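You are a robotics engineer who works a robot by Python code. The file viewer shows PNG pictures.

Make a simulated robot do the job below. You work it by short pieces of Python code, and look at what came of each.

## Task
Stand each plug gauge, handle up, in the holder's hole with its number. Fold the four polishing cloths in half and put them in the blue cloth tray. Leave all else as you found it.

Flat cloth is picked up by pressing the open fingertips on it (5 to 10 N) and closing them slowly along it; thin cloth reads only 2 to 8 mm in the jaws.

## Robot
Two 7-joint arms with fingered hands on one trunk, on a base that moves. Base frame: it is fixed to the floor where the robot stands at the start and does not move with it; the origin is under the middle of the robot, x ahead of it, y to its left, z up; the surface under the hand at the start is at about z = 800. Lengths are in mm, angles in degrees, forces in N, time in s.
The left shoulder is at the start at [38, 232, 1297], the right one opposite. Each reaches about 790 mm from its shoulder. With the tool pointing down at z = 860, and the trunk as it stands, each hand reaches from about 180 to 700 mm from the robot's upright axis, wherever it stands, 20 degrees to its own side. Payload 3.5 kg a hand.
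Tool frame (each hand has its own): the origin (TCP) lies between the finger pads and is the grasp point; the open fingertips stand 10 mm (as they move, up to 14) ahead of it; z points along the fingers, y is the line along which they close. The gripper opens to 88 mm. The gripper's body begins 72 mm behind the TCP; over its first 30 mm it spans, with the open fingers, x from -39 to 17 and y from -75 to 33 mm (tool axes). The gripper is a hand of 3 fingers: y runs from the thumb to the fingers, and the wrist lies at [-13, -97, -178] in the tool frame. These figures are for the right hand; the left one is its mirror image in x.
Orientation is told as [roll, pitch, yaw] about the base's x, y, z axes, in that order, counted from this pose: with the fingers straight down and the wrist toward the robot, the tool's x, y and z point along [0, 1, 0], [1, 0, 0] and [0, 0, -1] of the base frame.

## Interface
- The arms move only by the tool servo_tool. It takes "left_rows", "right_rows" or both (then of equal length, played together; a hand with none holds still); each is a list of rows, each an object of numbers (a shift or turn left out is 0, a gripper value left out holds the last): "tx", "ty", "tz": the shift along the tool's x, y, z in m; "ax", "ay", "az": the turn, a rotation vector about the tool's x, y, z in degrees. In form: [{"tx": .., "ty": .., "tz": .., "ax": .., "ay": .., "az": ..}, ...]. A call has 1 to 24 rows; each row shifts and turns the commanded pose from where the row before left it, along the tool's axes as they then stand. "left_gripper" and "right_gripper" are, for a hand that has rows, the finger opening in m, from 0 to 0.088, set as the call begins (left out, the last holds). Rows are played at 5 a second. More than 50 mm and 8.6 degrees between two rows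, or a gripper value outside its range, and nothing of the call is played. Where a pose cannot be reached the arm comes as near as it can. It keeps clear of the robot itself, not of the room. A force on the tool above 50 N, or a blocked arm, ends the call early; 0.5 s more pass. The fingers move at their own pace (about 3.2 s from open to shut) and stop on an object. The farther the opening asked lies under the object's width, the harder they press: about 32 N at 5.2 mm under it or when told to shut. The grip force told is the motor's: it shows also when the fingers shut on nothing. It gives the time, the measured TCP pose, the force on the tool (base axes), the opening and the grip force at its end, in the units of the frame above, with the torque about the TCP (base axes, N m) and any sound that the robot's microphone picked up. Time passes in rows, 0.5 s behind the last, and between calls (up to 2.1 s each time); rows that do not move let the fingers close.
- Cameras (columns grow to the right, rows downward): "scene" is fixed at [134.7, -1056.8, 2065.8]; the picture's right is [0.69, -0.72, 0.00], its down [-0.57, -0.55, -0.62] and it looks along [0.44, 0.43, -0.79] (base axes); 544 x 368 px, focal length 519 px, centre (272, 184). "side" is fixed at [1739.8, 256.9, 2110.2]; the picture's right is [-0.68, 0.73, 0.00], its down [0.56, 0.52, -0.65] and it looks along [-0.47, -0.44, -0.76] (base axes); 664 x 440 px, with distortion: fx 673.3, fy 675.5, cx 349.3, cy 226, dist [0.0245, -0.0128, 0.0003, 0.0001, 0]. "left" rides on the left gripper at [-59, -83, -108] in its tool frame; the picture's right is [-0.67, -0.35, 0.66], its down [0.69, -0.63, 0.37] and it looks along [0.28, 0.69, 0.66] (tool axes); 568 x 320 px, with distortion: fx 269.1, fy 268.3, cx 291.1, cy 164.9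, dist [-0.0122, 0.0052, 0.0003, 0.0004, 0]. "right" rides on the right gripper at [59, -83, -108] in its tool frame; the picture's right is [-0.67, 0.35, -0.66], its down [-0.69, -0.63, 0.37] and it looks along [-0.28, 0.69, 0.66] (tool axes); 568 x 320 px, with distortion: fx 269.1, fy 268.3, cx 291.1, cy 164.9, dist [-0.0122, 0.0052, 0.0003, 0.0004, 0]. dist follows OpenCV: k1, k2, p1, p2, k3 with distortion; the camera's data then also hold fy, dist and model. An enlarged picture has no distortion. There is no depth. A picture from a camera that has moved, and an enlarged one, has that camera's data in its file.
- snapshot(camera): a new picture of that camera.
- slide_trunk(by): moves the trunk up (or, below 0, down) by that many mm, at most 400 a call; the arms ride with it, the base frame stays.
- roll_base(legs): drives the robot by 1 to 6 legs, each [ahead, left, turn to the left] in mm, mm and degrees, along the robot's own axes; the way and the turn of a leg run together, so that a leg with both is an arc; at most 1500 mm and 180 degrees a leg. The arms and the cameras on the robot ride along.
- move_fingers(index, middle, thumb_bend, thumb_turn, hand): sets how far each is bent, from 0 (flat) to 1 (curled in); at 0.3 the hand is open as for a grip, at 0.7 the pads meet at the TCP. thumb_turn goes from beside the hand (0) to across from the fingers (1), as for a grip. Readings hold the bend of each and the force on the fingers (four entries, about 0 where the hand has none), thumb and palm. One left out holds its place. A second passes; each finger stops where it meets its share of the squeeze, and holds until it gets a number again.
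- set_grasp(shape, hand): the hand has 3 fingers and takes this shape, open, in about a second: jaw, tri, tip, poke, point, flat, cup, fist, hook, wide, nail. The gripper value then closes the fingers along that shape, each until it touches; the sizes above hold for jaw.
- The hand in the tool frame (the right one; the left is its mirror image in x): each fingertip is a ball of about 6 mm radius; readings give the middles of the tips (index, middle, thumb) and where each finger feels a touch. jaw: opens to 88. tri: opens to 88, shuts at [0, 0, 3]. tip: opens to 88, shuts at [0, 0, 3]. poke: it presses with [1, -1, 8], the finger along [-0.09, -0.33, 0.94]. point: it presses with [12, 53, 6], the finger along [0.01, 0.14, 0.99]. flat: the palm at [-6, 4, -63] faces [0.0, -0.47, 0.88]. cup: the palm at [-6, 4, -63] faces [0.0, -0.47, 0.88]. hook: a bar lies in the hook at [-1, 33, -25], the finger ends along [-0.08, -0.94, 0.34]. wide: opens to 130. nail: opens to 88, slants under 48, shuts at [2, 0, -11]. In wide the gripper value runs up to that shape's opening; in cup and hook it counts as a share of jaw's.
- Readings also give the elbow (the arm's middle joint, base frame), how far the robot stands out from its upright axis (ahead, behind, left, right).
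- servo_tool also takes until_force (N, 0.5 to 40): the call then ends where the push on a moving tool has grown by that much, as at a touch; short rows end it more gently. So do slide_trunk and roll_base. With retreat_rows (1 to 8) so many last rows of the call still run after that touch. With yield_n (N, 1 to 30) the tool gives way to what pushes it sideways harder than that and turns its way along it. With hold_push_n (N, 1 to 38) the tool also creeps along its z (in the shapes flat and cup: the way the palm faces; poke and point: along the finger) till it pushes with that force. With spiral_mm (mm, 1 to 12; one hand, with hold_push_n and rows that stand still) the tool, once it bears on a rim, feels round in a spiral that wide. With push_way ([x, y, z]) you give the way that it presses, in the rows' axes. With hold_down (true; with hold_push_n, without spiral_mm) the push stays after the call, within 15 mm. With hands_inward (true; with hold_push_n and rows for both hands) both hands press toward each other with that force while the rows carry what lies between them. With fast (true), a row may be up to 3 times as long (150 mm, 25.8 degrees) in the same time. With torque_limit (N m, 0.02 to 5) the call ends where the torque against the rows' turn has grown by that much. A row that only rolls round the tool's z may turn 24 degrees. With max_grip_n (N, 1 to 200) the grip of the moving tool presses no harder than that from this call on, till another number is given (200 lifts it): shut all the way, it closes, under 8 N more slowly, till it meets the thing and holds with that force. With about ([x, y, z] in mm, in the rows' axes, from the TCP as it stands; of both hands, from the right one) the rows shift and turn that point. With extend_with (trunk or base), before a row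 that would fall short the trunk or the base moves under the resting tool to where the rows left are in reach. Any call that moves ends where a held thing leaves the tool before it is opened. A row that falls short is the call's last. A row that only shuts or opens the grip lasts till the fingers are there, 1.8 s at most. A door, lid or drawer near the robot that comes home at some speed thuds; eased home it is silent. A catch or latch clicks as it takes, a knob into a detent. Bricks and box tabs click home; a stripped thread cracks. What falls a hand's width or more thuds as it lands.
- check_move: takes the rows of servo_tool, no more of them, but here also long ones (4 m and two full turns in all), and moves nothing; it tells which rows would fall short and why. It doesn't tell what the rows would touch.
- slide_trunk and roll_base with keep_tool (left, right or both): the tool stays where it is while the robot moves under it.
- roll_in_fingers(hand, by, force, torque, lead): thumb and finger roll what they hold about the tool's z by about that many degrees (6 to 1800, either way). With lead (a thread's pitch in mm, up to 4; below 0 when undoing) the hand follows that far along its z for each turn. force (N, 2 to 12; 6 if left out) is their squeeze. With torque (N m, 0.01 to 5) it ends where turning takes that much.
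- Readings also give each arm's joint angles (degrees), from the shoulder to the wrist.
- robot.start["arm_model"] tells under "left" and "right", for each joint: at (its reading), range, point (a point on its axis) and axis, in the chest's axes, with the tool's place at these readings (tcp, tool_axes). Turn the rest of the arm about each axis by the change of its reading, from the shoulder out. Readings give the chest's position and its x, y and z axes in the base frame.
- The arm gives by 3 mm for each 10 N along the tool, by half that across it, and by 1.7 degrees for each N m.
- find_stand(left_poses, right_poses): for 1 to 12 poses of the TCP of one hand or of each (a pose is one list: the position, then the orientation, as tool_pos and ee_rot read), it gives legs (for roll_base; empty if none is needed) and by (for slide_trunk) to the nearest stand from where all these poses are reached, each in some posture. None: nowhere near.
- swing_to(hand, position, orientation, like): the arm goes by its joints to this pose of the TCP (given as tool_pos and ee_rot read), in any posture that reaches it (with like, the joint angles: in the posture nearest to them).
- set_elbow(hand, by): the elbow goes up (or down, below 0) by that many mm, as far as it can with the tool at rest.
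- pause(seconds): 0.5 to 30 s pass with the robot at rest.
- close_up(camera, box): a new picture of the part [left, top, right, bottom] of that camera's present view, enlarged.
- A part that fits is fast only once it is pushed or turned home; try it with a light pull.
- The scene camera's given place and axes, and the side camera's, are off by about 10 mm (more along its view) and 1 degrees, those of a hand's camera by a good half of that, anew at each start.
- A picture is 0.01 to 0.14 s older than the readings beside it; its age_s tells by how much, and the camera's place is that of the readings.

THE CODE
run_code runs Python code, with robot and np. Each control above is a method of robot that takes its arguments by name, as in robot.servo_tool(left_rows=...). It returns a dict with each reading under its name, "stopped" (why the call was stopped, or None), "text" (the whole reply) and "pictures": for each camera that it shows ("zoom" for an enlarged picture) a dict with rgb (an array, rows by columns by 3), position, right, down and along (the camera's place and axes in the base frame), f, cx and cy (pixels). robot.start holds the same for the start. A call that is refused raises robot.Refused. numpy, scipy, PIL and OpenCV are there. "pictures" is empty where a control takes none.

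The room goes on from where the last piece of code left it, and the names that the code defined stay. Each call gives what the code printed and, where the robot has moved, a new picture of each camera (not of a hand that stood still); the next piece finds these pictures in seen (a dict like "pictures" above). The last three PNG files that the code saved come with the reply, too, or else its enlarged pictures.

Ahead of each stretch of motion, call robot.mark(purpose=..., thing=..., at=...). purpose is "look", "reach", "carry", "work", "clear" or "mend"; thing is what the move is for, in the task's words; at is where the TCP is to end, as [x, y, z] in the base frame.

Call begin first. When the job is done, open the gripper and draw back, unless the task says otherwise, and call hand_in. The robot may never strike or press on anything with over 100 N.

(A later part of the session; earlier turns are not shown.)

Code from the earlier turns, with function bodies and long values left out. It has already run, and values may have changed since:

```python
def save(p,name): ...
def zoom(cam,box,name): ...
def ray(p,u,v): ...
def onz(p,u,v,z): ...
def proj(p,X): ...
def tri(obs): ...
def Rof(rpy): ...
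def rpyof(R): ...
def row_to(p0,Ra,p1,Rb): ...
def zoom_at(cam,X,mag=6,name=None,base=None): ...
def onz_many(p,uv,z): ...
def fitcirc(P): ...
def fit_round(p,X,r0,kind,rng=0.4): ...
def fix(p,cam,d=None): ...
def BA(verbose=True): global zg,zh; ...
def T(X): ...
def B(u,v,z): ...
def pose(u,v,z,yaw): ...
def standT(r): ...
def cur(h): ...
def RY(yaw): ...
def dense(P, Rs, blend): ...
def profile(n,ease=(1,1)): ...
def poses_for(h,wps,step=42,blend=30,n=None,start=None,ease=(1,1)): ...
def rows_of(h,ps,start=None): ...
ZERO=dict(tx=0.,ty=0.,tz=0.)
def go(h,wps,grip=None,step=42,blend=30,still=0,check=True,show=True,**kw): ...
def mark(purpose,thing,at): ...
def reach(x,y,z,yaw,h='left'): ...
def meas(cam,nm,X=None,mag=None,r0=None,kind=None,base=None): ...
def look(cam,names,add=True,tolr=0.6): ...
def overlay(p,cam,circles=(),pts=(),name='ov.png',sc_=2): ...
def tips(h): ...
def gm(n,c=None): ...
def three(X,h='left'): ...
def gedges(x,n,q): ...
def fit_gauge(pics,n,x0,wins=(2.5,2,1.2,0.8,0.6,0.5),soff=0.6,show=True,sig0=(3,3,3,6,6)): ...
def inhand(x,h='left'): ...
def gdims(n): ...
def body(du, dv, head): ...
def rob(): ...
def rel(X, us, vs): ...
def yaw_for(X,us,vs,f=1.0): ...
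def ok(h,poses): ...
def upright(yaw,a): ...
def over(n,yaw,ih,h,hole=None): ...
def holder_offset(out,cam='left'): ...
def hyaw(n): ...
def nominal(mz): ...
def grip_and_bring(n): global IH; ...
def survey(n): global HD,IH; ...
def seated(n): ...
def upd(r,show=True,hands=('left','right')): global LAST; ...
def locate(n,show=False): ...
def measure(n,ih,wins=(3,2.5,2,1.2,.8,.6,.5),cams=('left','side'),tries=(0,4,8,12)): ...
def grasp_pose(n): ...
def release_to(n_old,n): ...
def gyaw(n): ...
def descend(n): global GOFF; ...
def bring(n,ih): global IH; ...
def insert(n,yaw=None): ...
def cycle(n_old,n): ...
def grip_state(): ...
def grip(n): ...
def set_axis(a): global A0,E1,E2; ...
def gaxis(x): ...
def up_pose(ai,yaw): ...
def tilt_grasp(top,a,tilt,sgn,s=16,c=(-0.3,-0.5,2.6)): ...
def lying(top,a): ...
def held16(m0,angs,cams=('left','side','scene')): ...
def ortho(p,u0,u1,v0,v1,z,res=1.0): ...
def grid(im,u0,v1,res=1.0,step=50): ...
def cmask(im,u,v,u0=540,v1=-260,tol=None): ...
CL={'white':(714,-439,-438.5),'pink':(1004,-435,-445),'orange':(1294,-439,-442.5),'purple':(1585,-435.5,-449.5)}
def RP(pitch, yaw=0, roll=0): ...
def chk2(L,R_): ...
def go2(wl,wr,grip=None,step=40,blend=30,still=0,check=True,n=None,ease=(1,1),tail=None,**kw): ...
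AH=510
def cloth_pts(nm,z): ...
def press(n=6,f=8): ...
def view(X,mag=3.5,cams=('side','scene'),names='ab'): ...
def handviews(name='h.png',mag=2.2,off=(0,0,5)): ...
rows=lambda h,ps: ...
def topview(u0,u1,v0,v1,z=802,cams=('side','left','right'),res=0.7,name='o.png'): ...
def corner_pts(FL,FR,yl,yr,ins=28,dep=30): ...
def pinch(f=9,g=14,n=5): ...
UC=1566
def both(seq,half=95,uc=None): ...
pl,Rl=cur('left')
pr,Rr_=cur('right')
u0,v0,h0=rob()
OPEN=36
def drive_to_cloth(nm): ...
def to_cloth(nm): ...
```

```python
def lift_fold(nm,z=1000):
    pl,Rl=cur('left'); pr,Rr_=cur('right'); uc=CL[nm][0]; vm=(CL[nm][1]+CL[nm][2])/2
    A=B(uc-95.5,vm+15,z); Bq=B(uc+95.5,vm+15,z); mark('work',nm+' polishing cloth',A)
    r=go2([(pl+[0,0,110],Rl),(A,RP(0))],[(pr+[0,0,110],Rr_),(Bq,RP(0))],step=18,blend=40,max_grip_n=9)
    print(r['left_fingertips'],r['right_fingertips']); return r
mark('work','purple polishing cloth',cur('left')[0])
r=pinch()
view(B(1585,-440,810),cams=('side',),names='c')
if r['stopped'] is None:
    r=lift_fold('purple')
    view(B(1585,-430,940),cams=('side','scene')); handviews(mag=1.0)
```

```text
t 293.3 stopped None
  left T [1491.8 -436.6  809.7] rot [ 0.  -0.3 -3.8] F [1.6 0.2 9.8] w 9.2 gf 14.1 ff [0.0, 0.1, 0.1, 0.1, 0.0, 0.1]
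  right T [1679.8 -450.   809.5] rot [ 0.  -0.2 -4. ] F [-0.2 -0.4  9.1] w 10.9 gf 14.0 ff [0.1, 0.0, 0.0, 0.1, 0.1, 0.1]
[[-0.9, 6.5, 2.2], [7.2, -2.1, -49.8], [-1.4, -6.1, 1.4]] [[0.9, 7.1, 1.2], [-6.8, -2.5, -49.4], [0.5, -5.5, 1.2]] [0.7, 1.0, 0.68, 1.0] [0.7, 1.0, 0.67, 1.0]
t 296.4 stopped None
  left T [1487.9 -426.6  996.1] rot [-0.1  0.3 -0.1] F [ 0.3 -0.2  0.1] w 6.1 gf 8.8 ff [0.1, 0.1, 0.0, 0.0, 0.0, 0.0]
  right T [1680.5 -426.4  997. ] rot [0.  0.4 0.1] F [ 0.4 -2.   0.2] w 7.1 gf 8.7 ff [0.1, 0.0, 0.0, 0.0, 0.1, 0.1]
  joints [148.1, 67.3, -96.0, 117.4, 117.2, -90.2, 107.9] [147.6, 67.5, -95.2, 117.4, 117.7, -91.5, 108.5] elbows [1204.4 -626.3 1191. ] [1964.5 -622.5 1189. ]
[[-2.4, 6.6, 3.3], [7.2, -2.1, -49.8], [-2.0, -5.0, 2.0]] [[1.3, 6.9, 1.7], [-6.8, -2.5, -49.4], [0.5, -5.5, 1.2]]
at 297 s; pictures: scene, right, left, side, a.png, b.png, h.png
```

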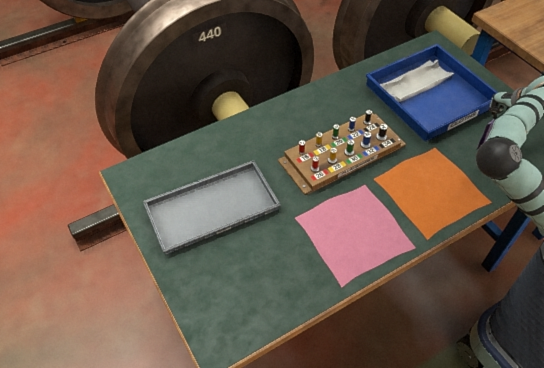

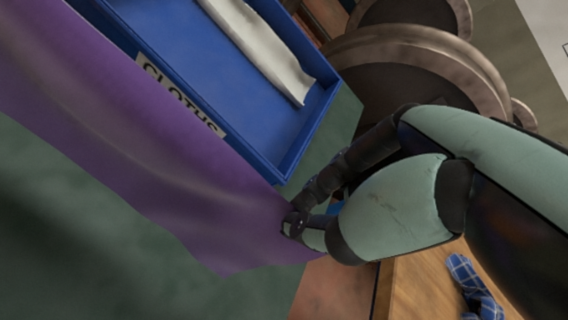

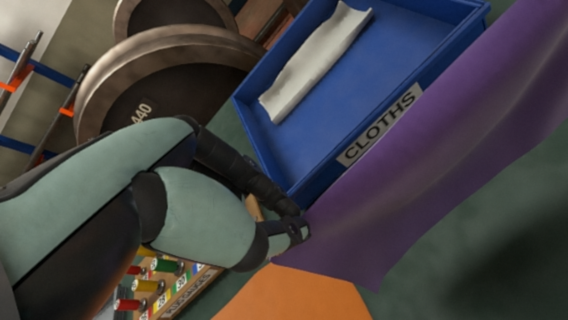

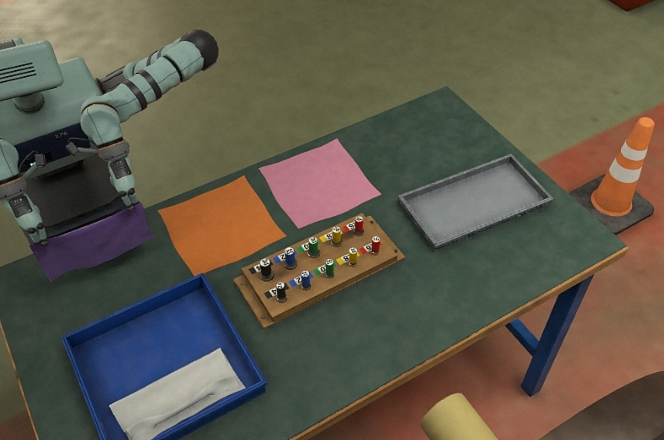

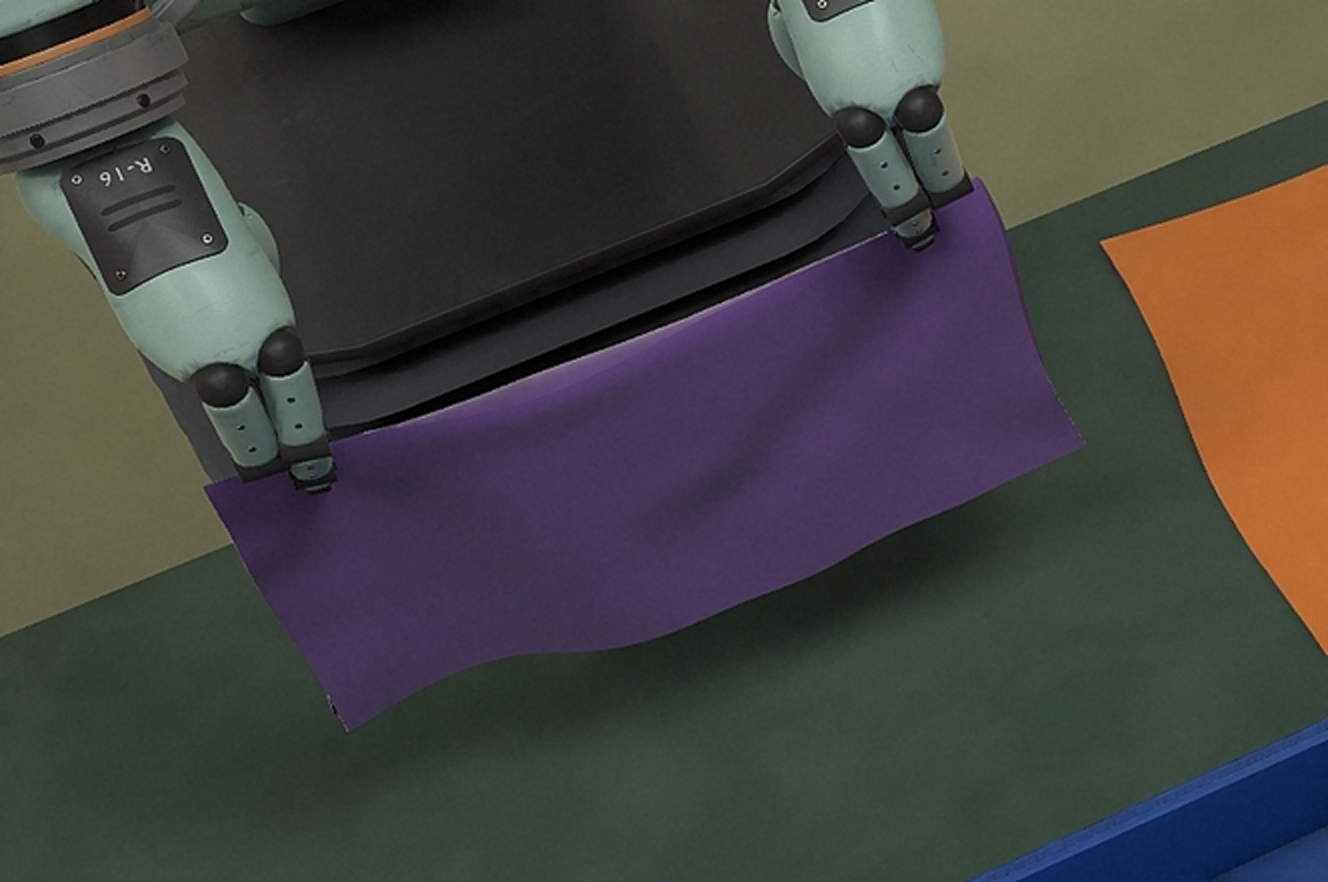

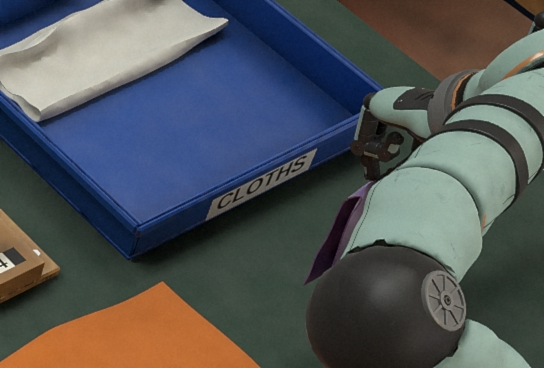

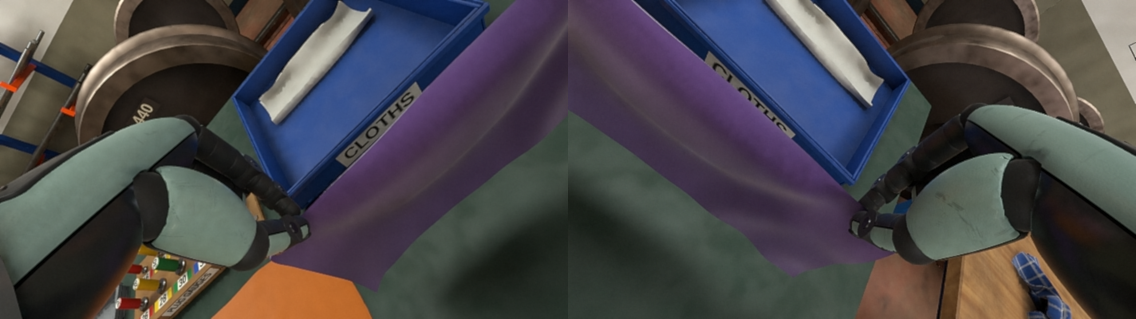

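```python
def drive_to_tray(nm,vs=-820):
    u0,v0,h0=rob(); mark('carry',nm+' polishing cloth',B(UC-95,-145,824))
    r=upd(robot.roll_base(legs=[body(UC-u0,vs-v0,h0)+[0.]]),show=False); print('stand',rob(),r['stopped'],r['left_grip_width'],r['right_grip_width']); return r
r=drive_to_tray('purple')
if r['stopped'] is None:
    r=go2(*both([(-262,985,-3),(-256,930,-6),(-215,880,-14),(-165,838,-22),(-146,825,-25)],half=96),step=13,blend=25)
    view(B(UC,-190,830),mag=3,cams=('side','scene')); handviews(mag=1.0)
```

```text
stand (np.float64(1559.3804704489808), np.float64(-815.8911437087158), 75.2) None 6.1 7.1
t 303.9 stopped None
  left T [1470.7 -145.8  824.9] rot [-0.2 24.9 -0.2] F [ 0.8  0.4 -0.6] w 6.1 gf 9.5 ff [0.0, 0.1, 0.0, 0.1, 0.1, 0.0]
  right T [1661.7 -145.8  824.2] rot [ 0.  24.8  0.1] F [-0.2 -2.2  1.4] w 7.1 gf 8.6 ff [0.1, 0.0, 0.0, 0.0, 0.0, 0.0]
  joints [118.7, 41.1, -94.0, 63.0, 125.7, -87.2, 71.5] [118.1, 43.0, -93.6, 64.7, 124.9, -87.3, 71.8] elbows [1277.6 -387.  1062. ] [1854.5 -387.  1061. ]
at 304 s; pictures: scene, right, left, side, a.png, b.png, h.png
```

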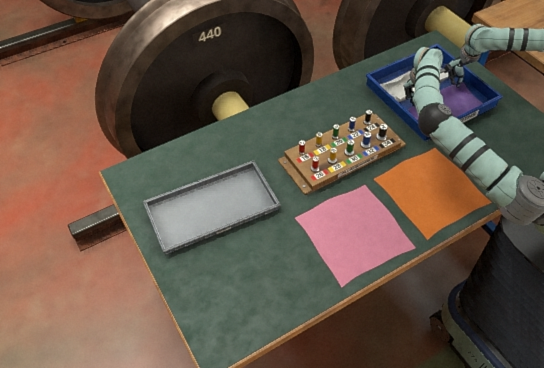

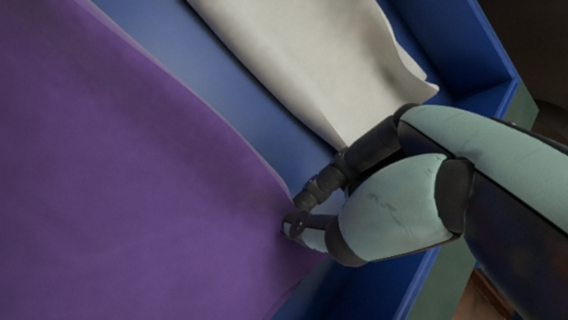

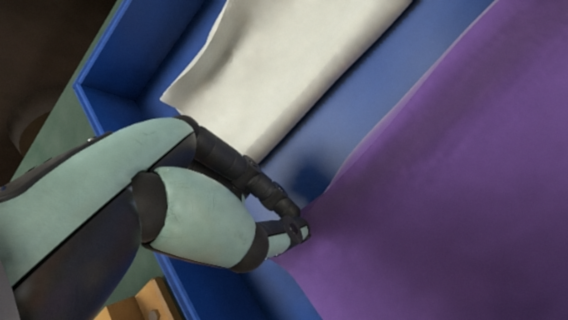

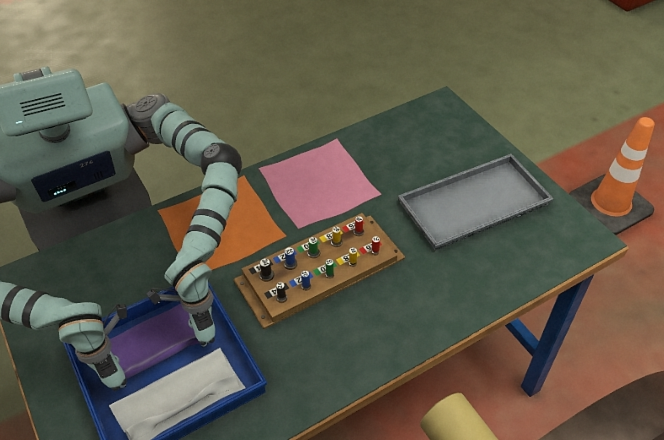

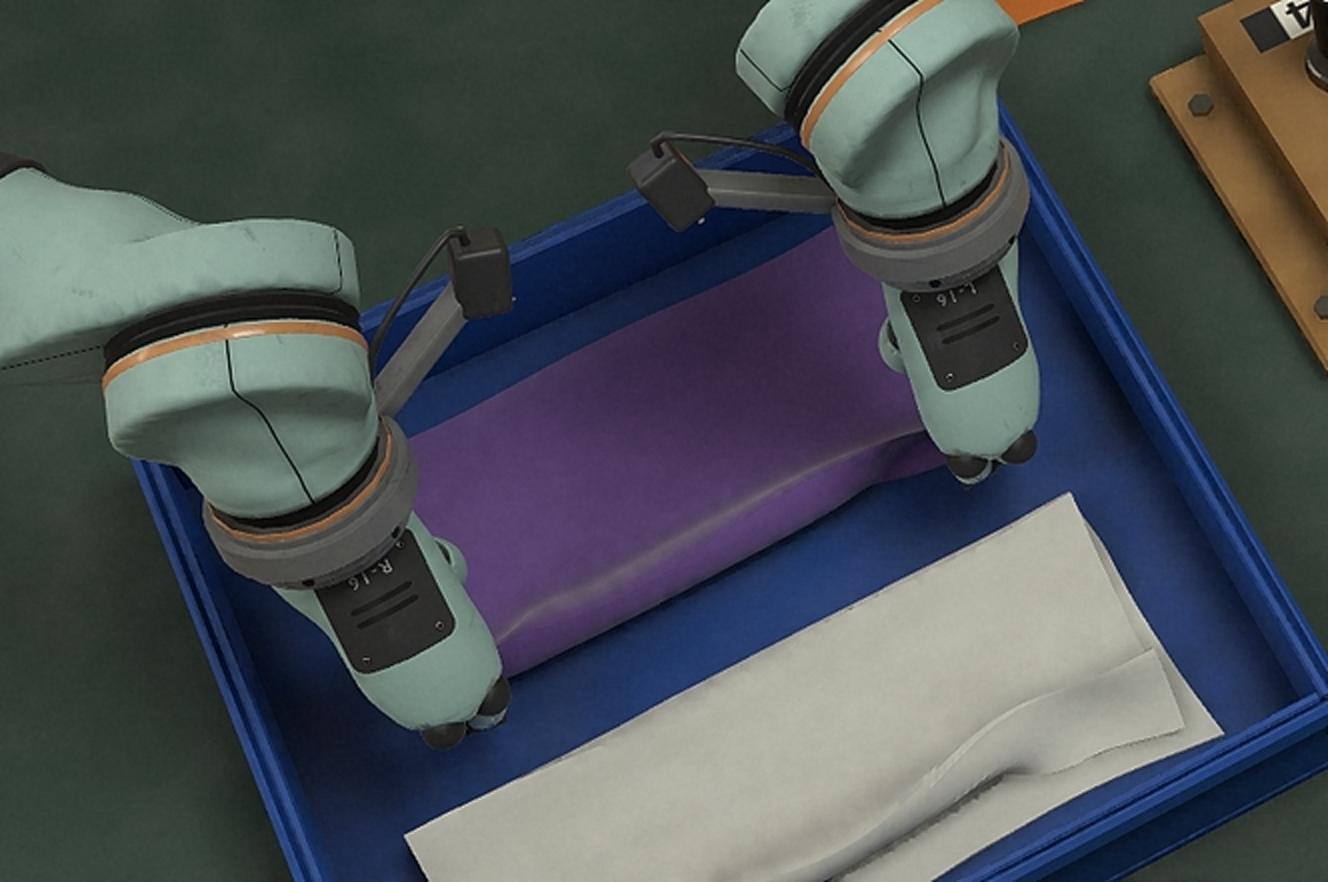

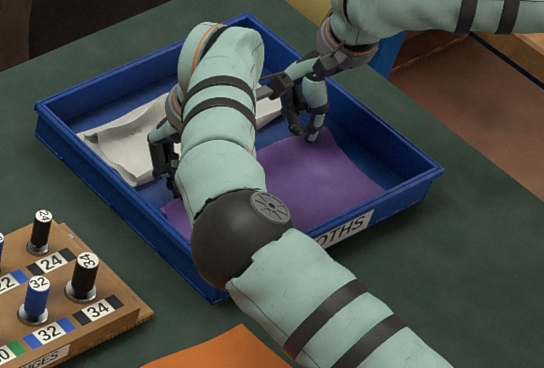

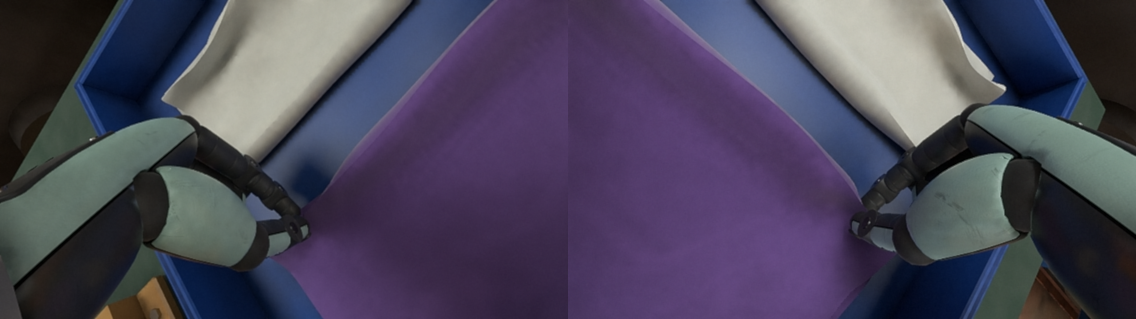

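```python
def let_go(nm,op=26,back=True):
    pl,Rl=cur('left'); pr,Rr_=cur('right')
    mark('clear',nm+' polishing cloth',pl+[0,0,90])
    r=upd(robot.servo_tool(left_rows=[ZERO],right_rows=[ZERO],left_gripper=op/1000,right_gripper=op/1000),show=False)
    u0,v0,h0=rob(); up=lambda p,R,d: p-R[:,2]*d
    a=up(pl,Rl,30); b=up(pr,Rr_,30)
    return go2([(a,Rl),(a+[0,0,65],Rl),(B(u0-95,v0+AH,930),RP(0))],[(b,Rr_),(b+[0,0,65],Rr_),(B(u0+95,v0+AH,930),RP(0))],step=28,blend=[15,45])
r=let_go('purple')
view(B(UC,-150,830),mag=2.6,cams=('side',)); view(B(UC,-150,830),mag=4.5,cams=('scene',),names='b'); topview(1390,1740,-300,60,z=808,cams=('side','left','right'))
```

```text
t 307.9 stopped None
  left T [1464.5 -305.9  929.6] rot [ 0.   0.3 -0. ] F [0.1 0.9 0.1] w 27.9 gf 0.2 ff [0.1, 0.1, 0.1, 0.0, 0.0, 0.0]
  right T [1654.  -305.9  930.8] rot [0.2 0.2 0.1] F [0.2 0.3 0. ] w 25.8 gf 0.1 ff [0.1, 0.1, 0.0, 0.0, 0.0, 0.0]
  joints [141.5, 66.8, -98.0, 126.3, 105.9, -86.8, 117.0] [141.0, 66.5, -96.9, 126.2, 106.2, -87.7, 118.0] elbows [1179.6 -476.6 1169. ] [1941.7 -472.2 1168. ]
at 308 s; pictures: scene, right, left, side, a.png, b.png, o.png
```

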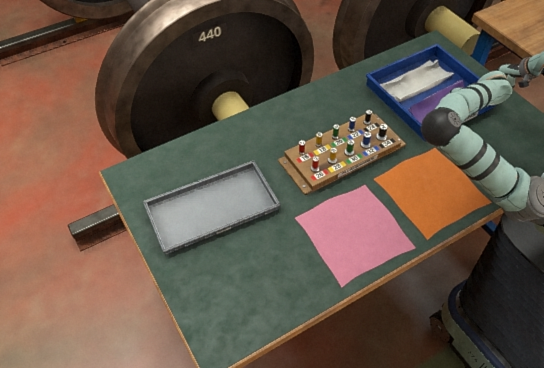

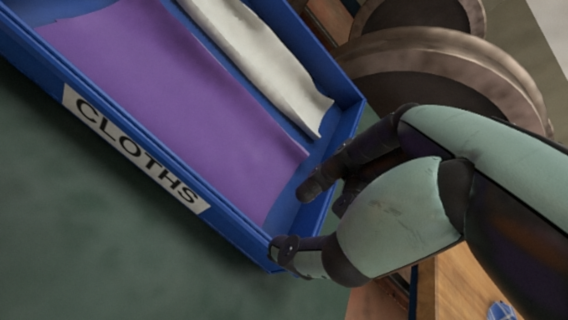

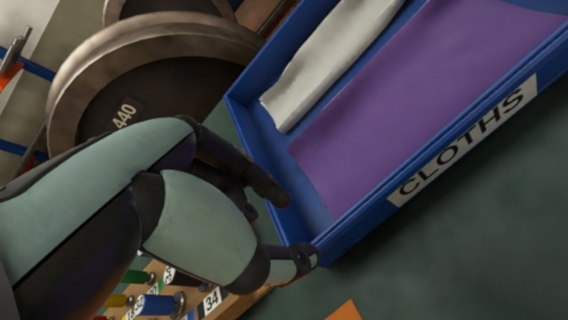

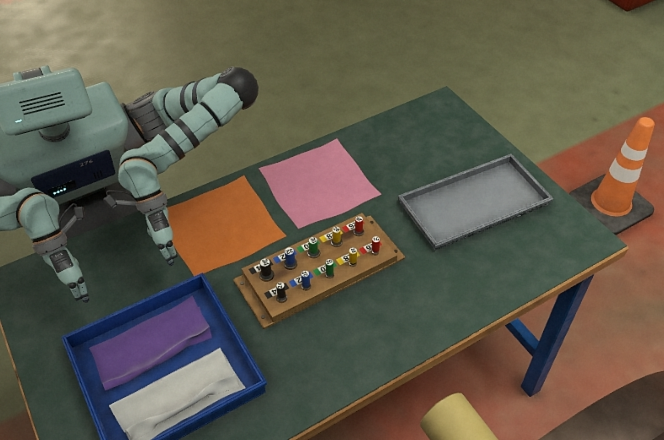

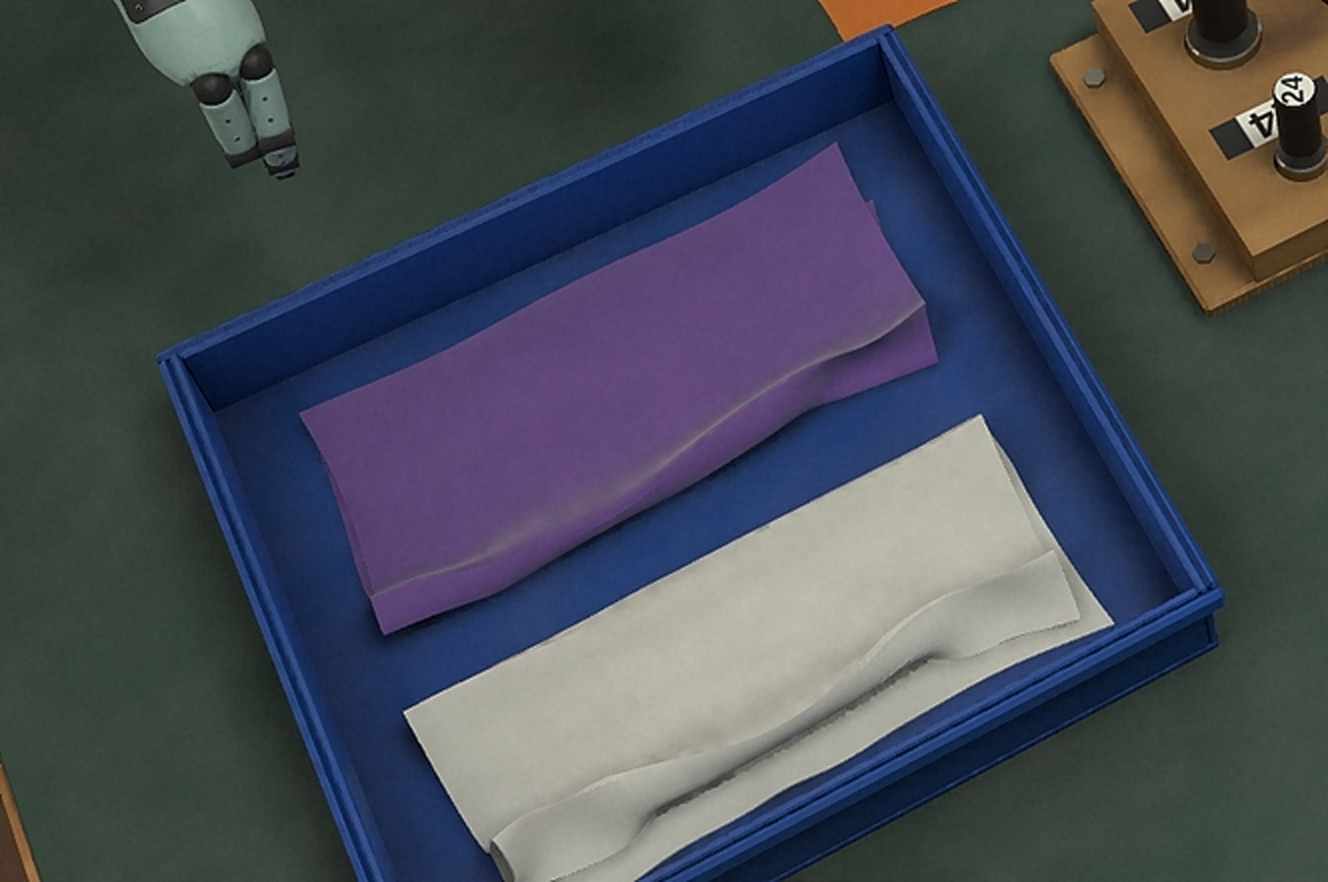

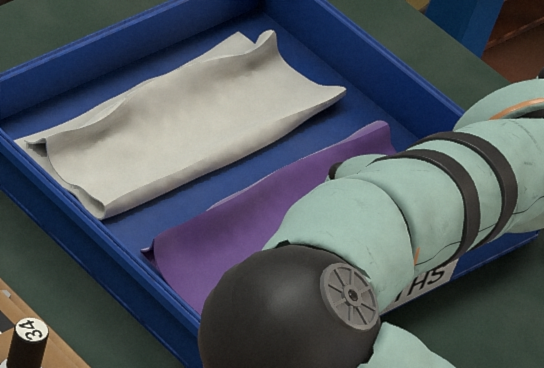

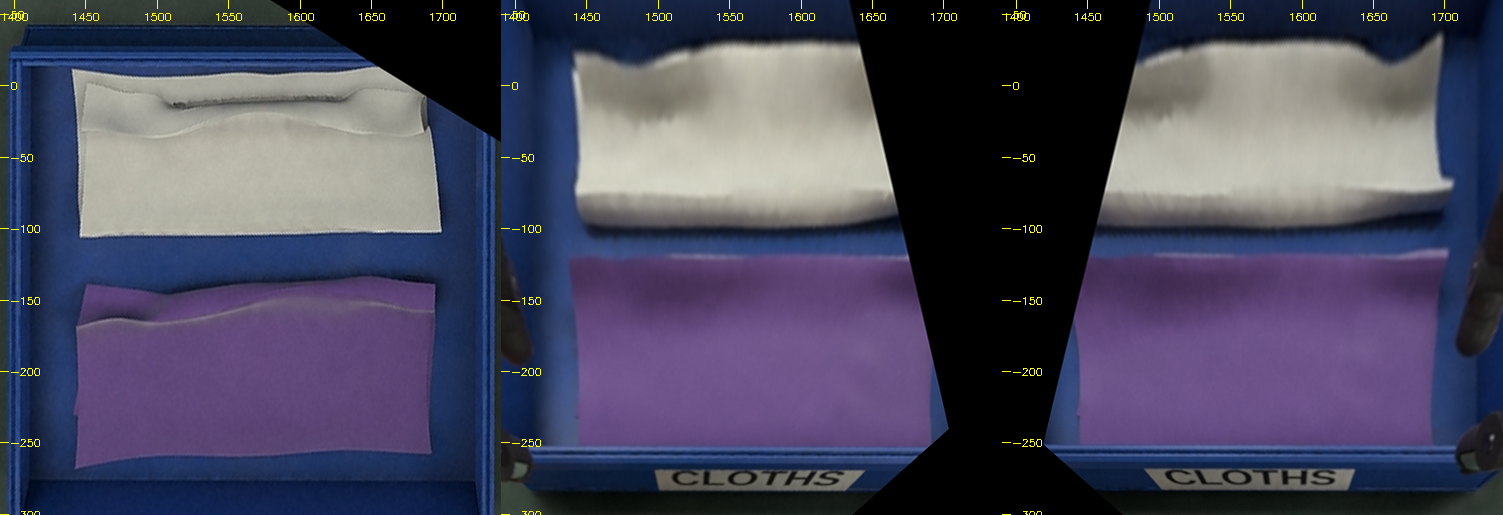

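```python
mark('work','purple polishing cloth',B(UC-90,-160,825.5))
r=go2(*both([(-215,890,-12),(-208,826,-12)],half=90,uc=1568),step=20,blend=40)
r=go2(*both([(-160,825,-12)],half=90,uc=1568),step=6)
view(B(UC,-190,830),mag=3,cams=('side',)); handviews(mag=1.0); topview(1390,1740,-300,60,z=808,cams=('side','scene'))
```

```text
t 310.2 stopped None
  left T [1477.5 -208.   826.1] rot [ 0.  11.8 -0. ] F [-0.4  0.7  1.4] w 27.9 gf 0.1 ff [0.1, 0.1, 0.0, 0.1, 0.0, 0.0]
  right T [1658.4 -208.   826. ] rot [-0.2 11.8 -0.1] F [ 0.8 -1.   1.1] w 25.8 gf 0.1 ff [0.0, 0.0, 0.0, 0.0, 0.2, 0.0]
  joints [123.1, 53.2, -97.9, 97.7, 103.6, -76.9, 96.3] [123.0, 55.5, -98.3, 99.2, 103.3, -76.6, 95.7] elbows [1224.2 -411.8 1095. ] [1909.6 -414.6 1095. ]
t 312.6 stopped None
  left T [1478.3 -158.9  825.5] rot [ 0.  11.8 -0. ] F [-0.2 -0.7 -0.4] w 27.9 gf 0.0 ff [0.0, 0.1, 0.1, 0.0, 0.0, 0.1]
  right T [1658.5 -159.7  825. ] rot [-0.2 12.  -0.1] F [-0.7 -1.9  0.5] w 25.8 gf 0.1 ff [0.0, 0.0, 0.0, 0.0, 0.1, 0.0]
  joints [120.3, 48.1, -95.6, 83.5, 105.9, -76.4, 86.2] [120.1, 50.6, -96.1, 85.2, 105.8, -76.1, 85.7] elbows [1244.6 -399.  1078. ] [1889.4 -401.4 1079. ]
at 313 s; pictures: scene, right, left, side, a.png, h.png, o.png
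```

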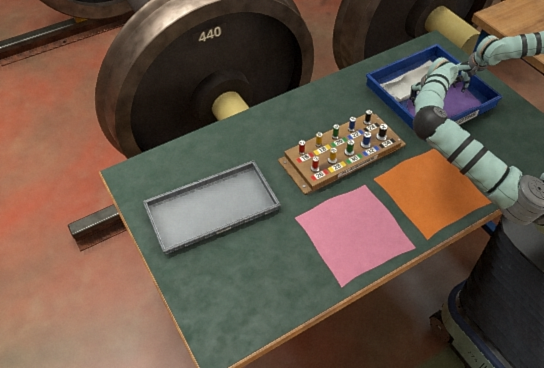

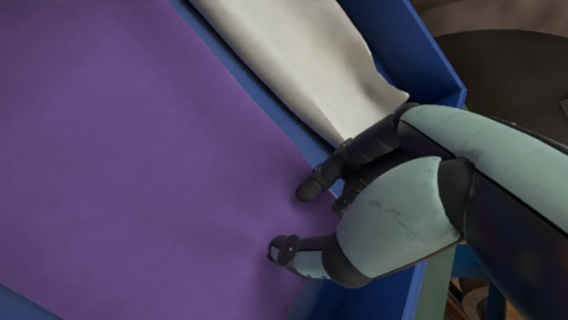

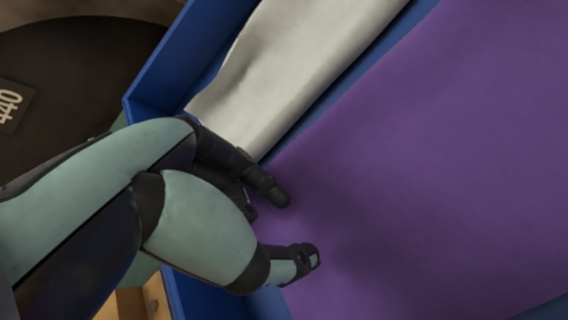

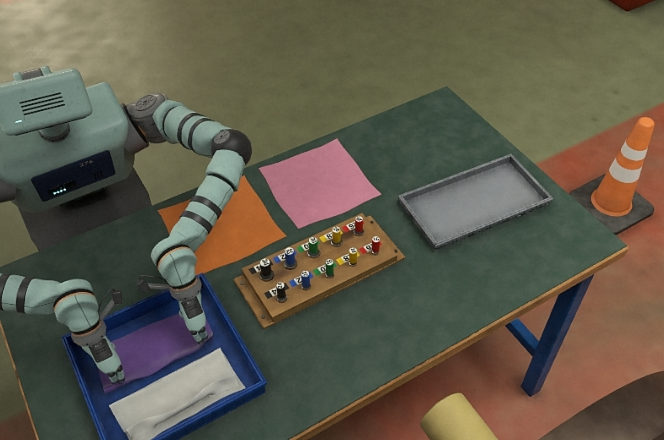

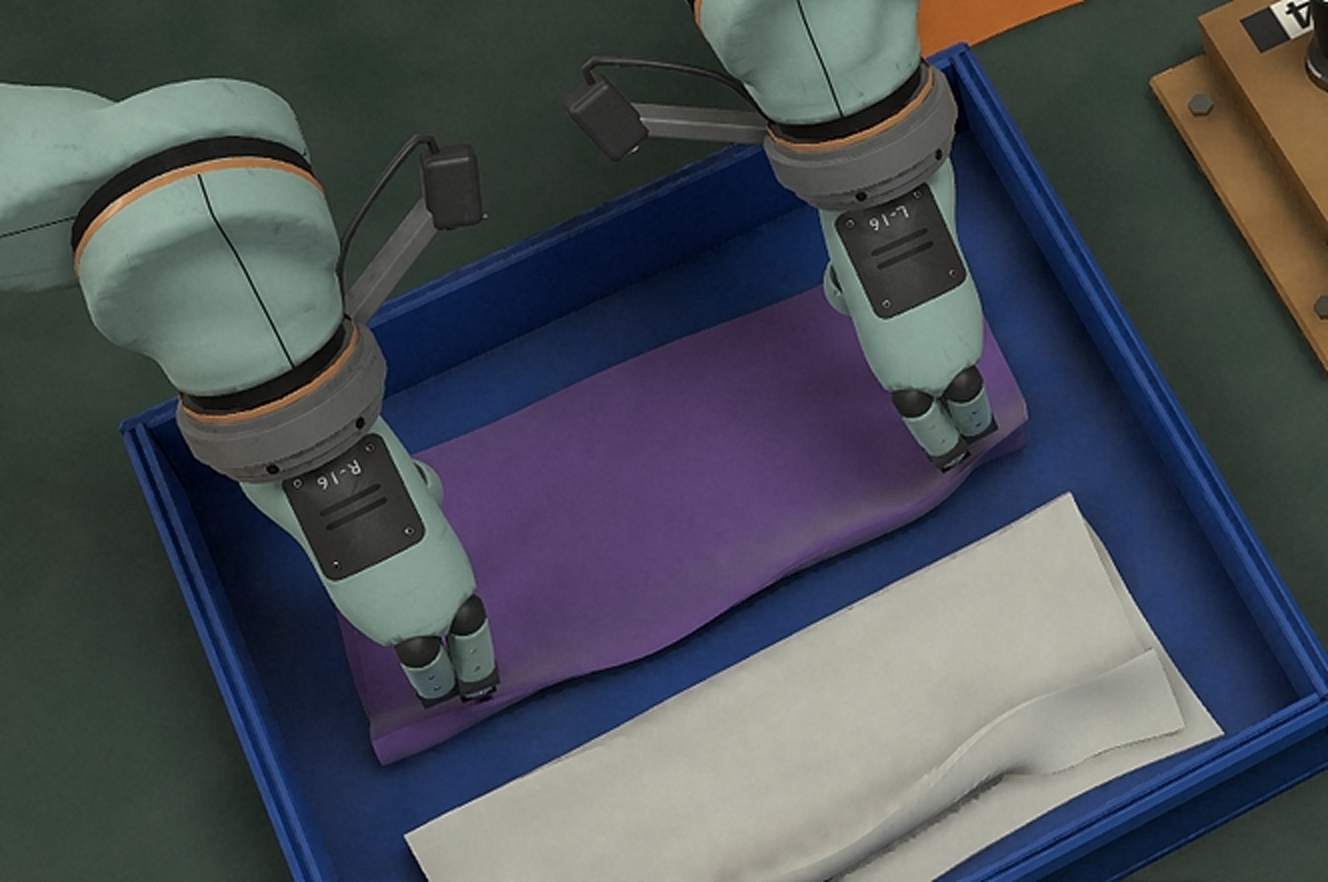

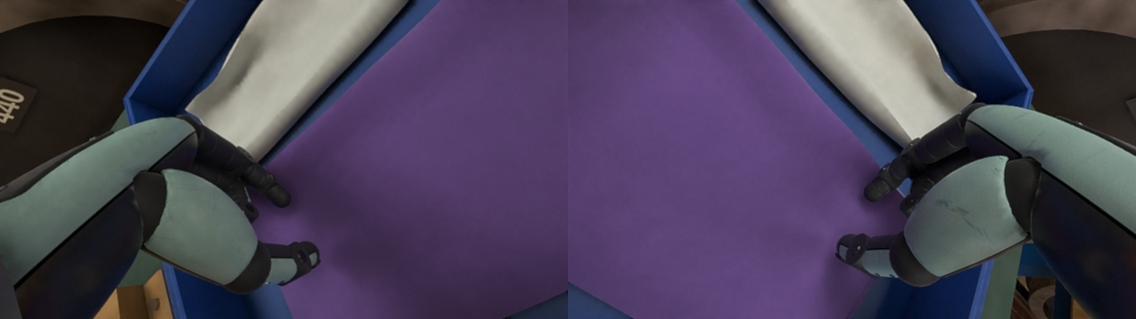

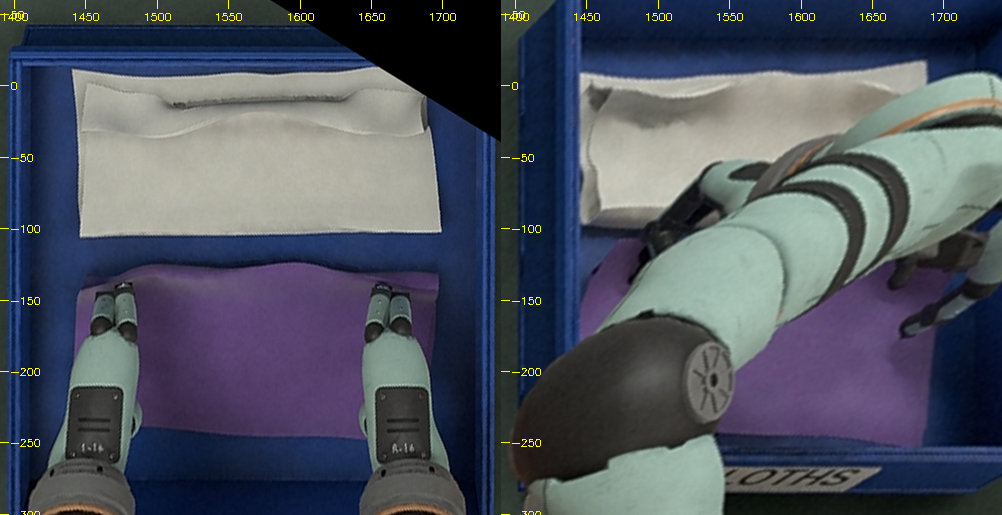

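```python
pl,Rl=cur('left'); pr,Rr_=cur('right')
r=go2([(pl+B(0,3,0),Rl)],[(pr+B(0,10,-1.5),Rr_)],step=4)
pl,Rl=cur('left'); pr,Rr_=cur('right'); u0,v0,h0=rob()
mark('clear','purple polishing cloth',B(u0-95,v0+AH,930))
r=go2([(pl+[0,0,90],Rl),(B(u0-95,v0+AH,930),RP(0))],[(pr+[0,0,90],Rr_),(B(u0+95,v0+AH,930),RP(0))],step=28,blend=45)
drive_to_cloth('orange')
view(B(UC,-150,830),mag=2.6,cams=('side',)); view(B(UC,-150,830),mag=4.5,cams=('scene',),names='b'); topview(1130,1740,-600,60,z=805,cams=('side','scene'),res=1.0)
```

```text
t 313.6 stopped None
  left T [1478.4 -156.2  825.1] rot [ 0.  11.8 -0. ] F [1.2 0.2 1.7] w 27.9 gf 0.1 ff [0.0, 0.0, 0.1, 0.0, 0.0, 0.1]
  right T [1658.5 -149.5  823.1] rot [-0.2 12.  -0.1] F [ 0.  -1.2  1.3] w 25.8 gf 0.2 ff [0.0, 0.0, 0.1, 0.0, 0.1, 0.0]
  joints [120.1, 47.8, -95.5, 82.7, 106.0, -76.4, 85.7] [119.4, 49.3, -95.6, 82.0, 106.2, -75.9, 83.6] elbows [1246.5 -398.5 1077. ] [1883.6 -398.8 1075. ]
t 316.3 stopped None
  left T [1465. -306.  931.] rot [ 0.1  0.  -0. ] F [-0.5  1.5 -1.5] w 27.9 gf 0.1 ff [0.0, 0.0, 0.0, 0.0, 0.0, 0.0]
  right T [1654.9 -305.4  930.4] rot [ 0.3  0.1 -0.1] F [ 0.3 -1.3  0.3] w 25.8 gf 0.1 ff [0.0, 0.1, 0.0, 0.0, 0.0, 0.1]
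  joints [141.1, 66.7, -97.6, 126.3, 105.6, -87.2, 117.4] [140.6, 66.5, -96.9, 126.3, 105.7, -87.6, 118.2] elbows [1179.4 -475.6 1170. ] [1942.6 -472.  1168. ]
stand (np.float64(1297.2216576501655), np.float64(-949.1647227554115), 75.2) None
at 319 s; pictures: scene, right, left, side, a.png, b.png, o.png
```

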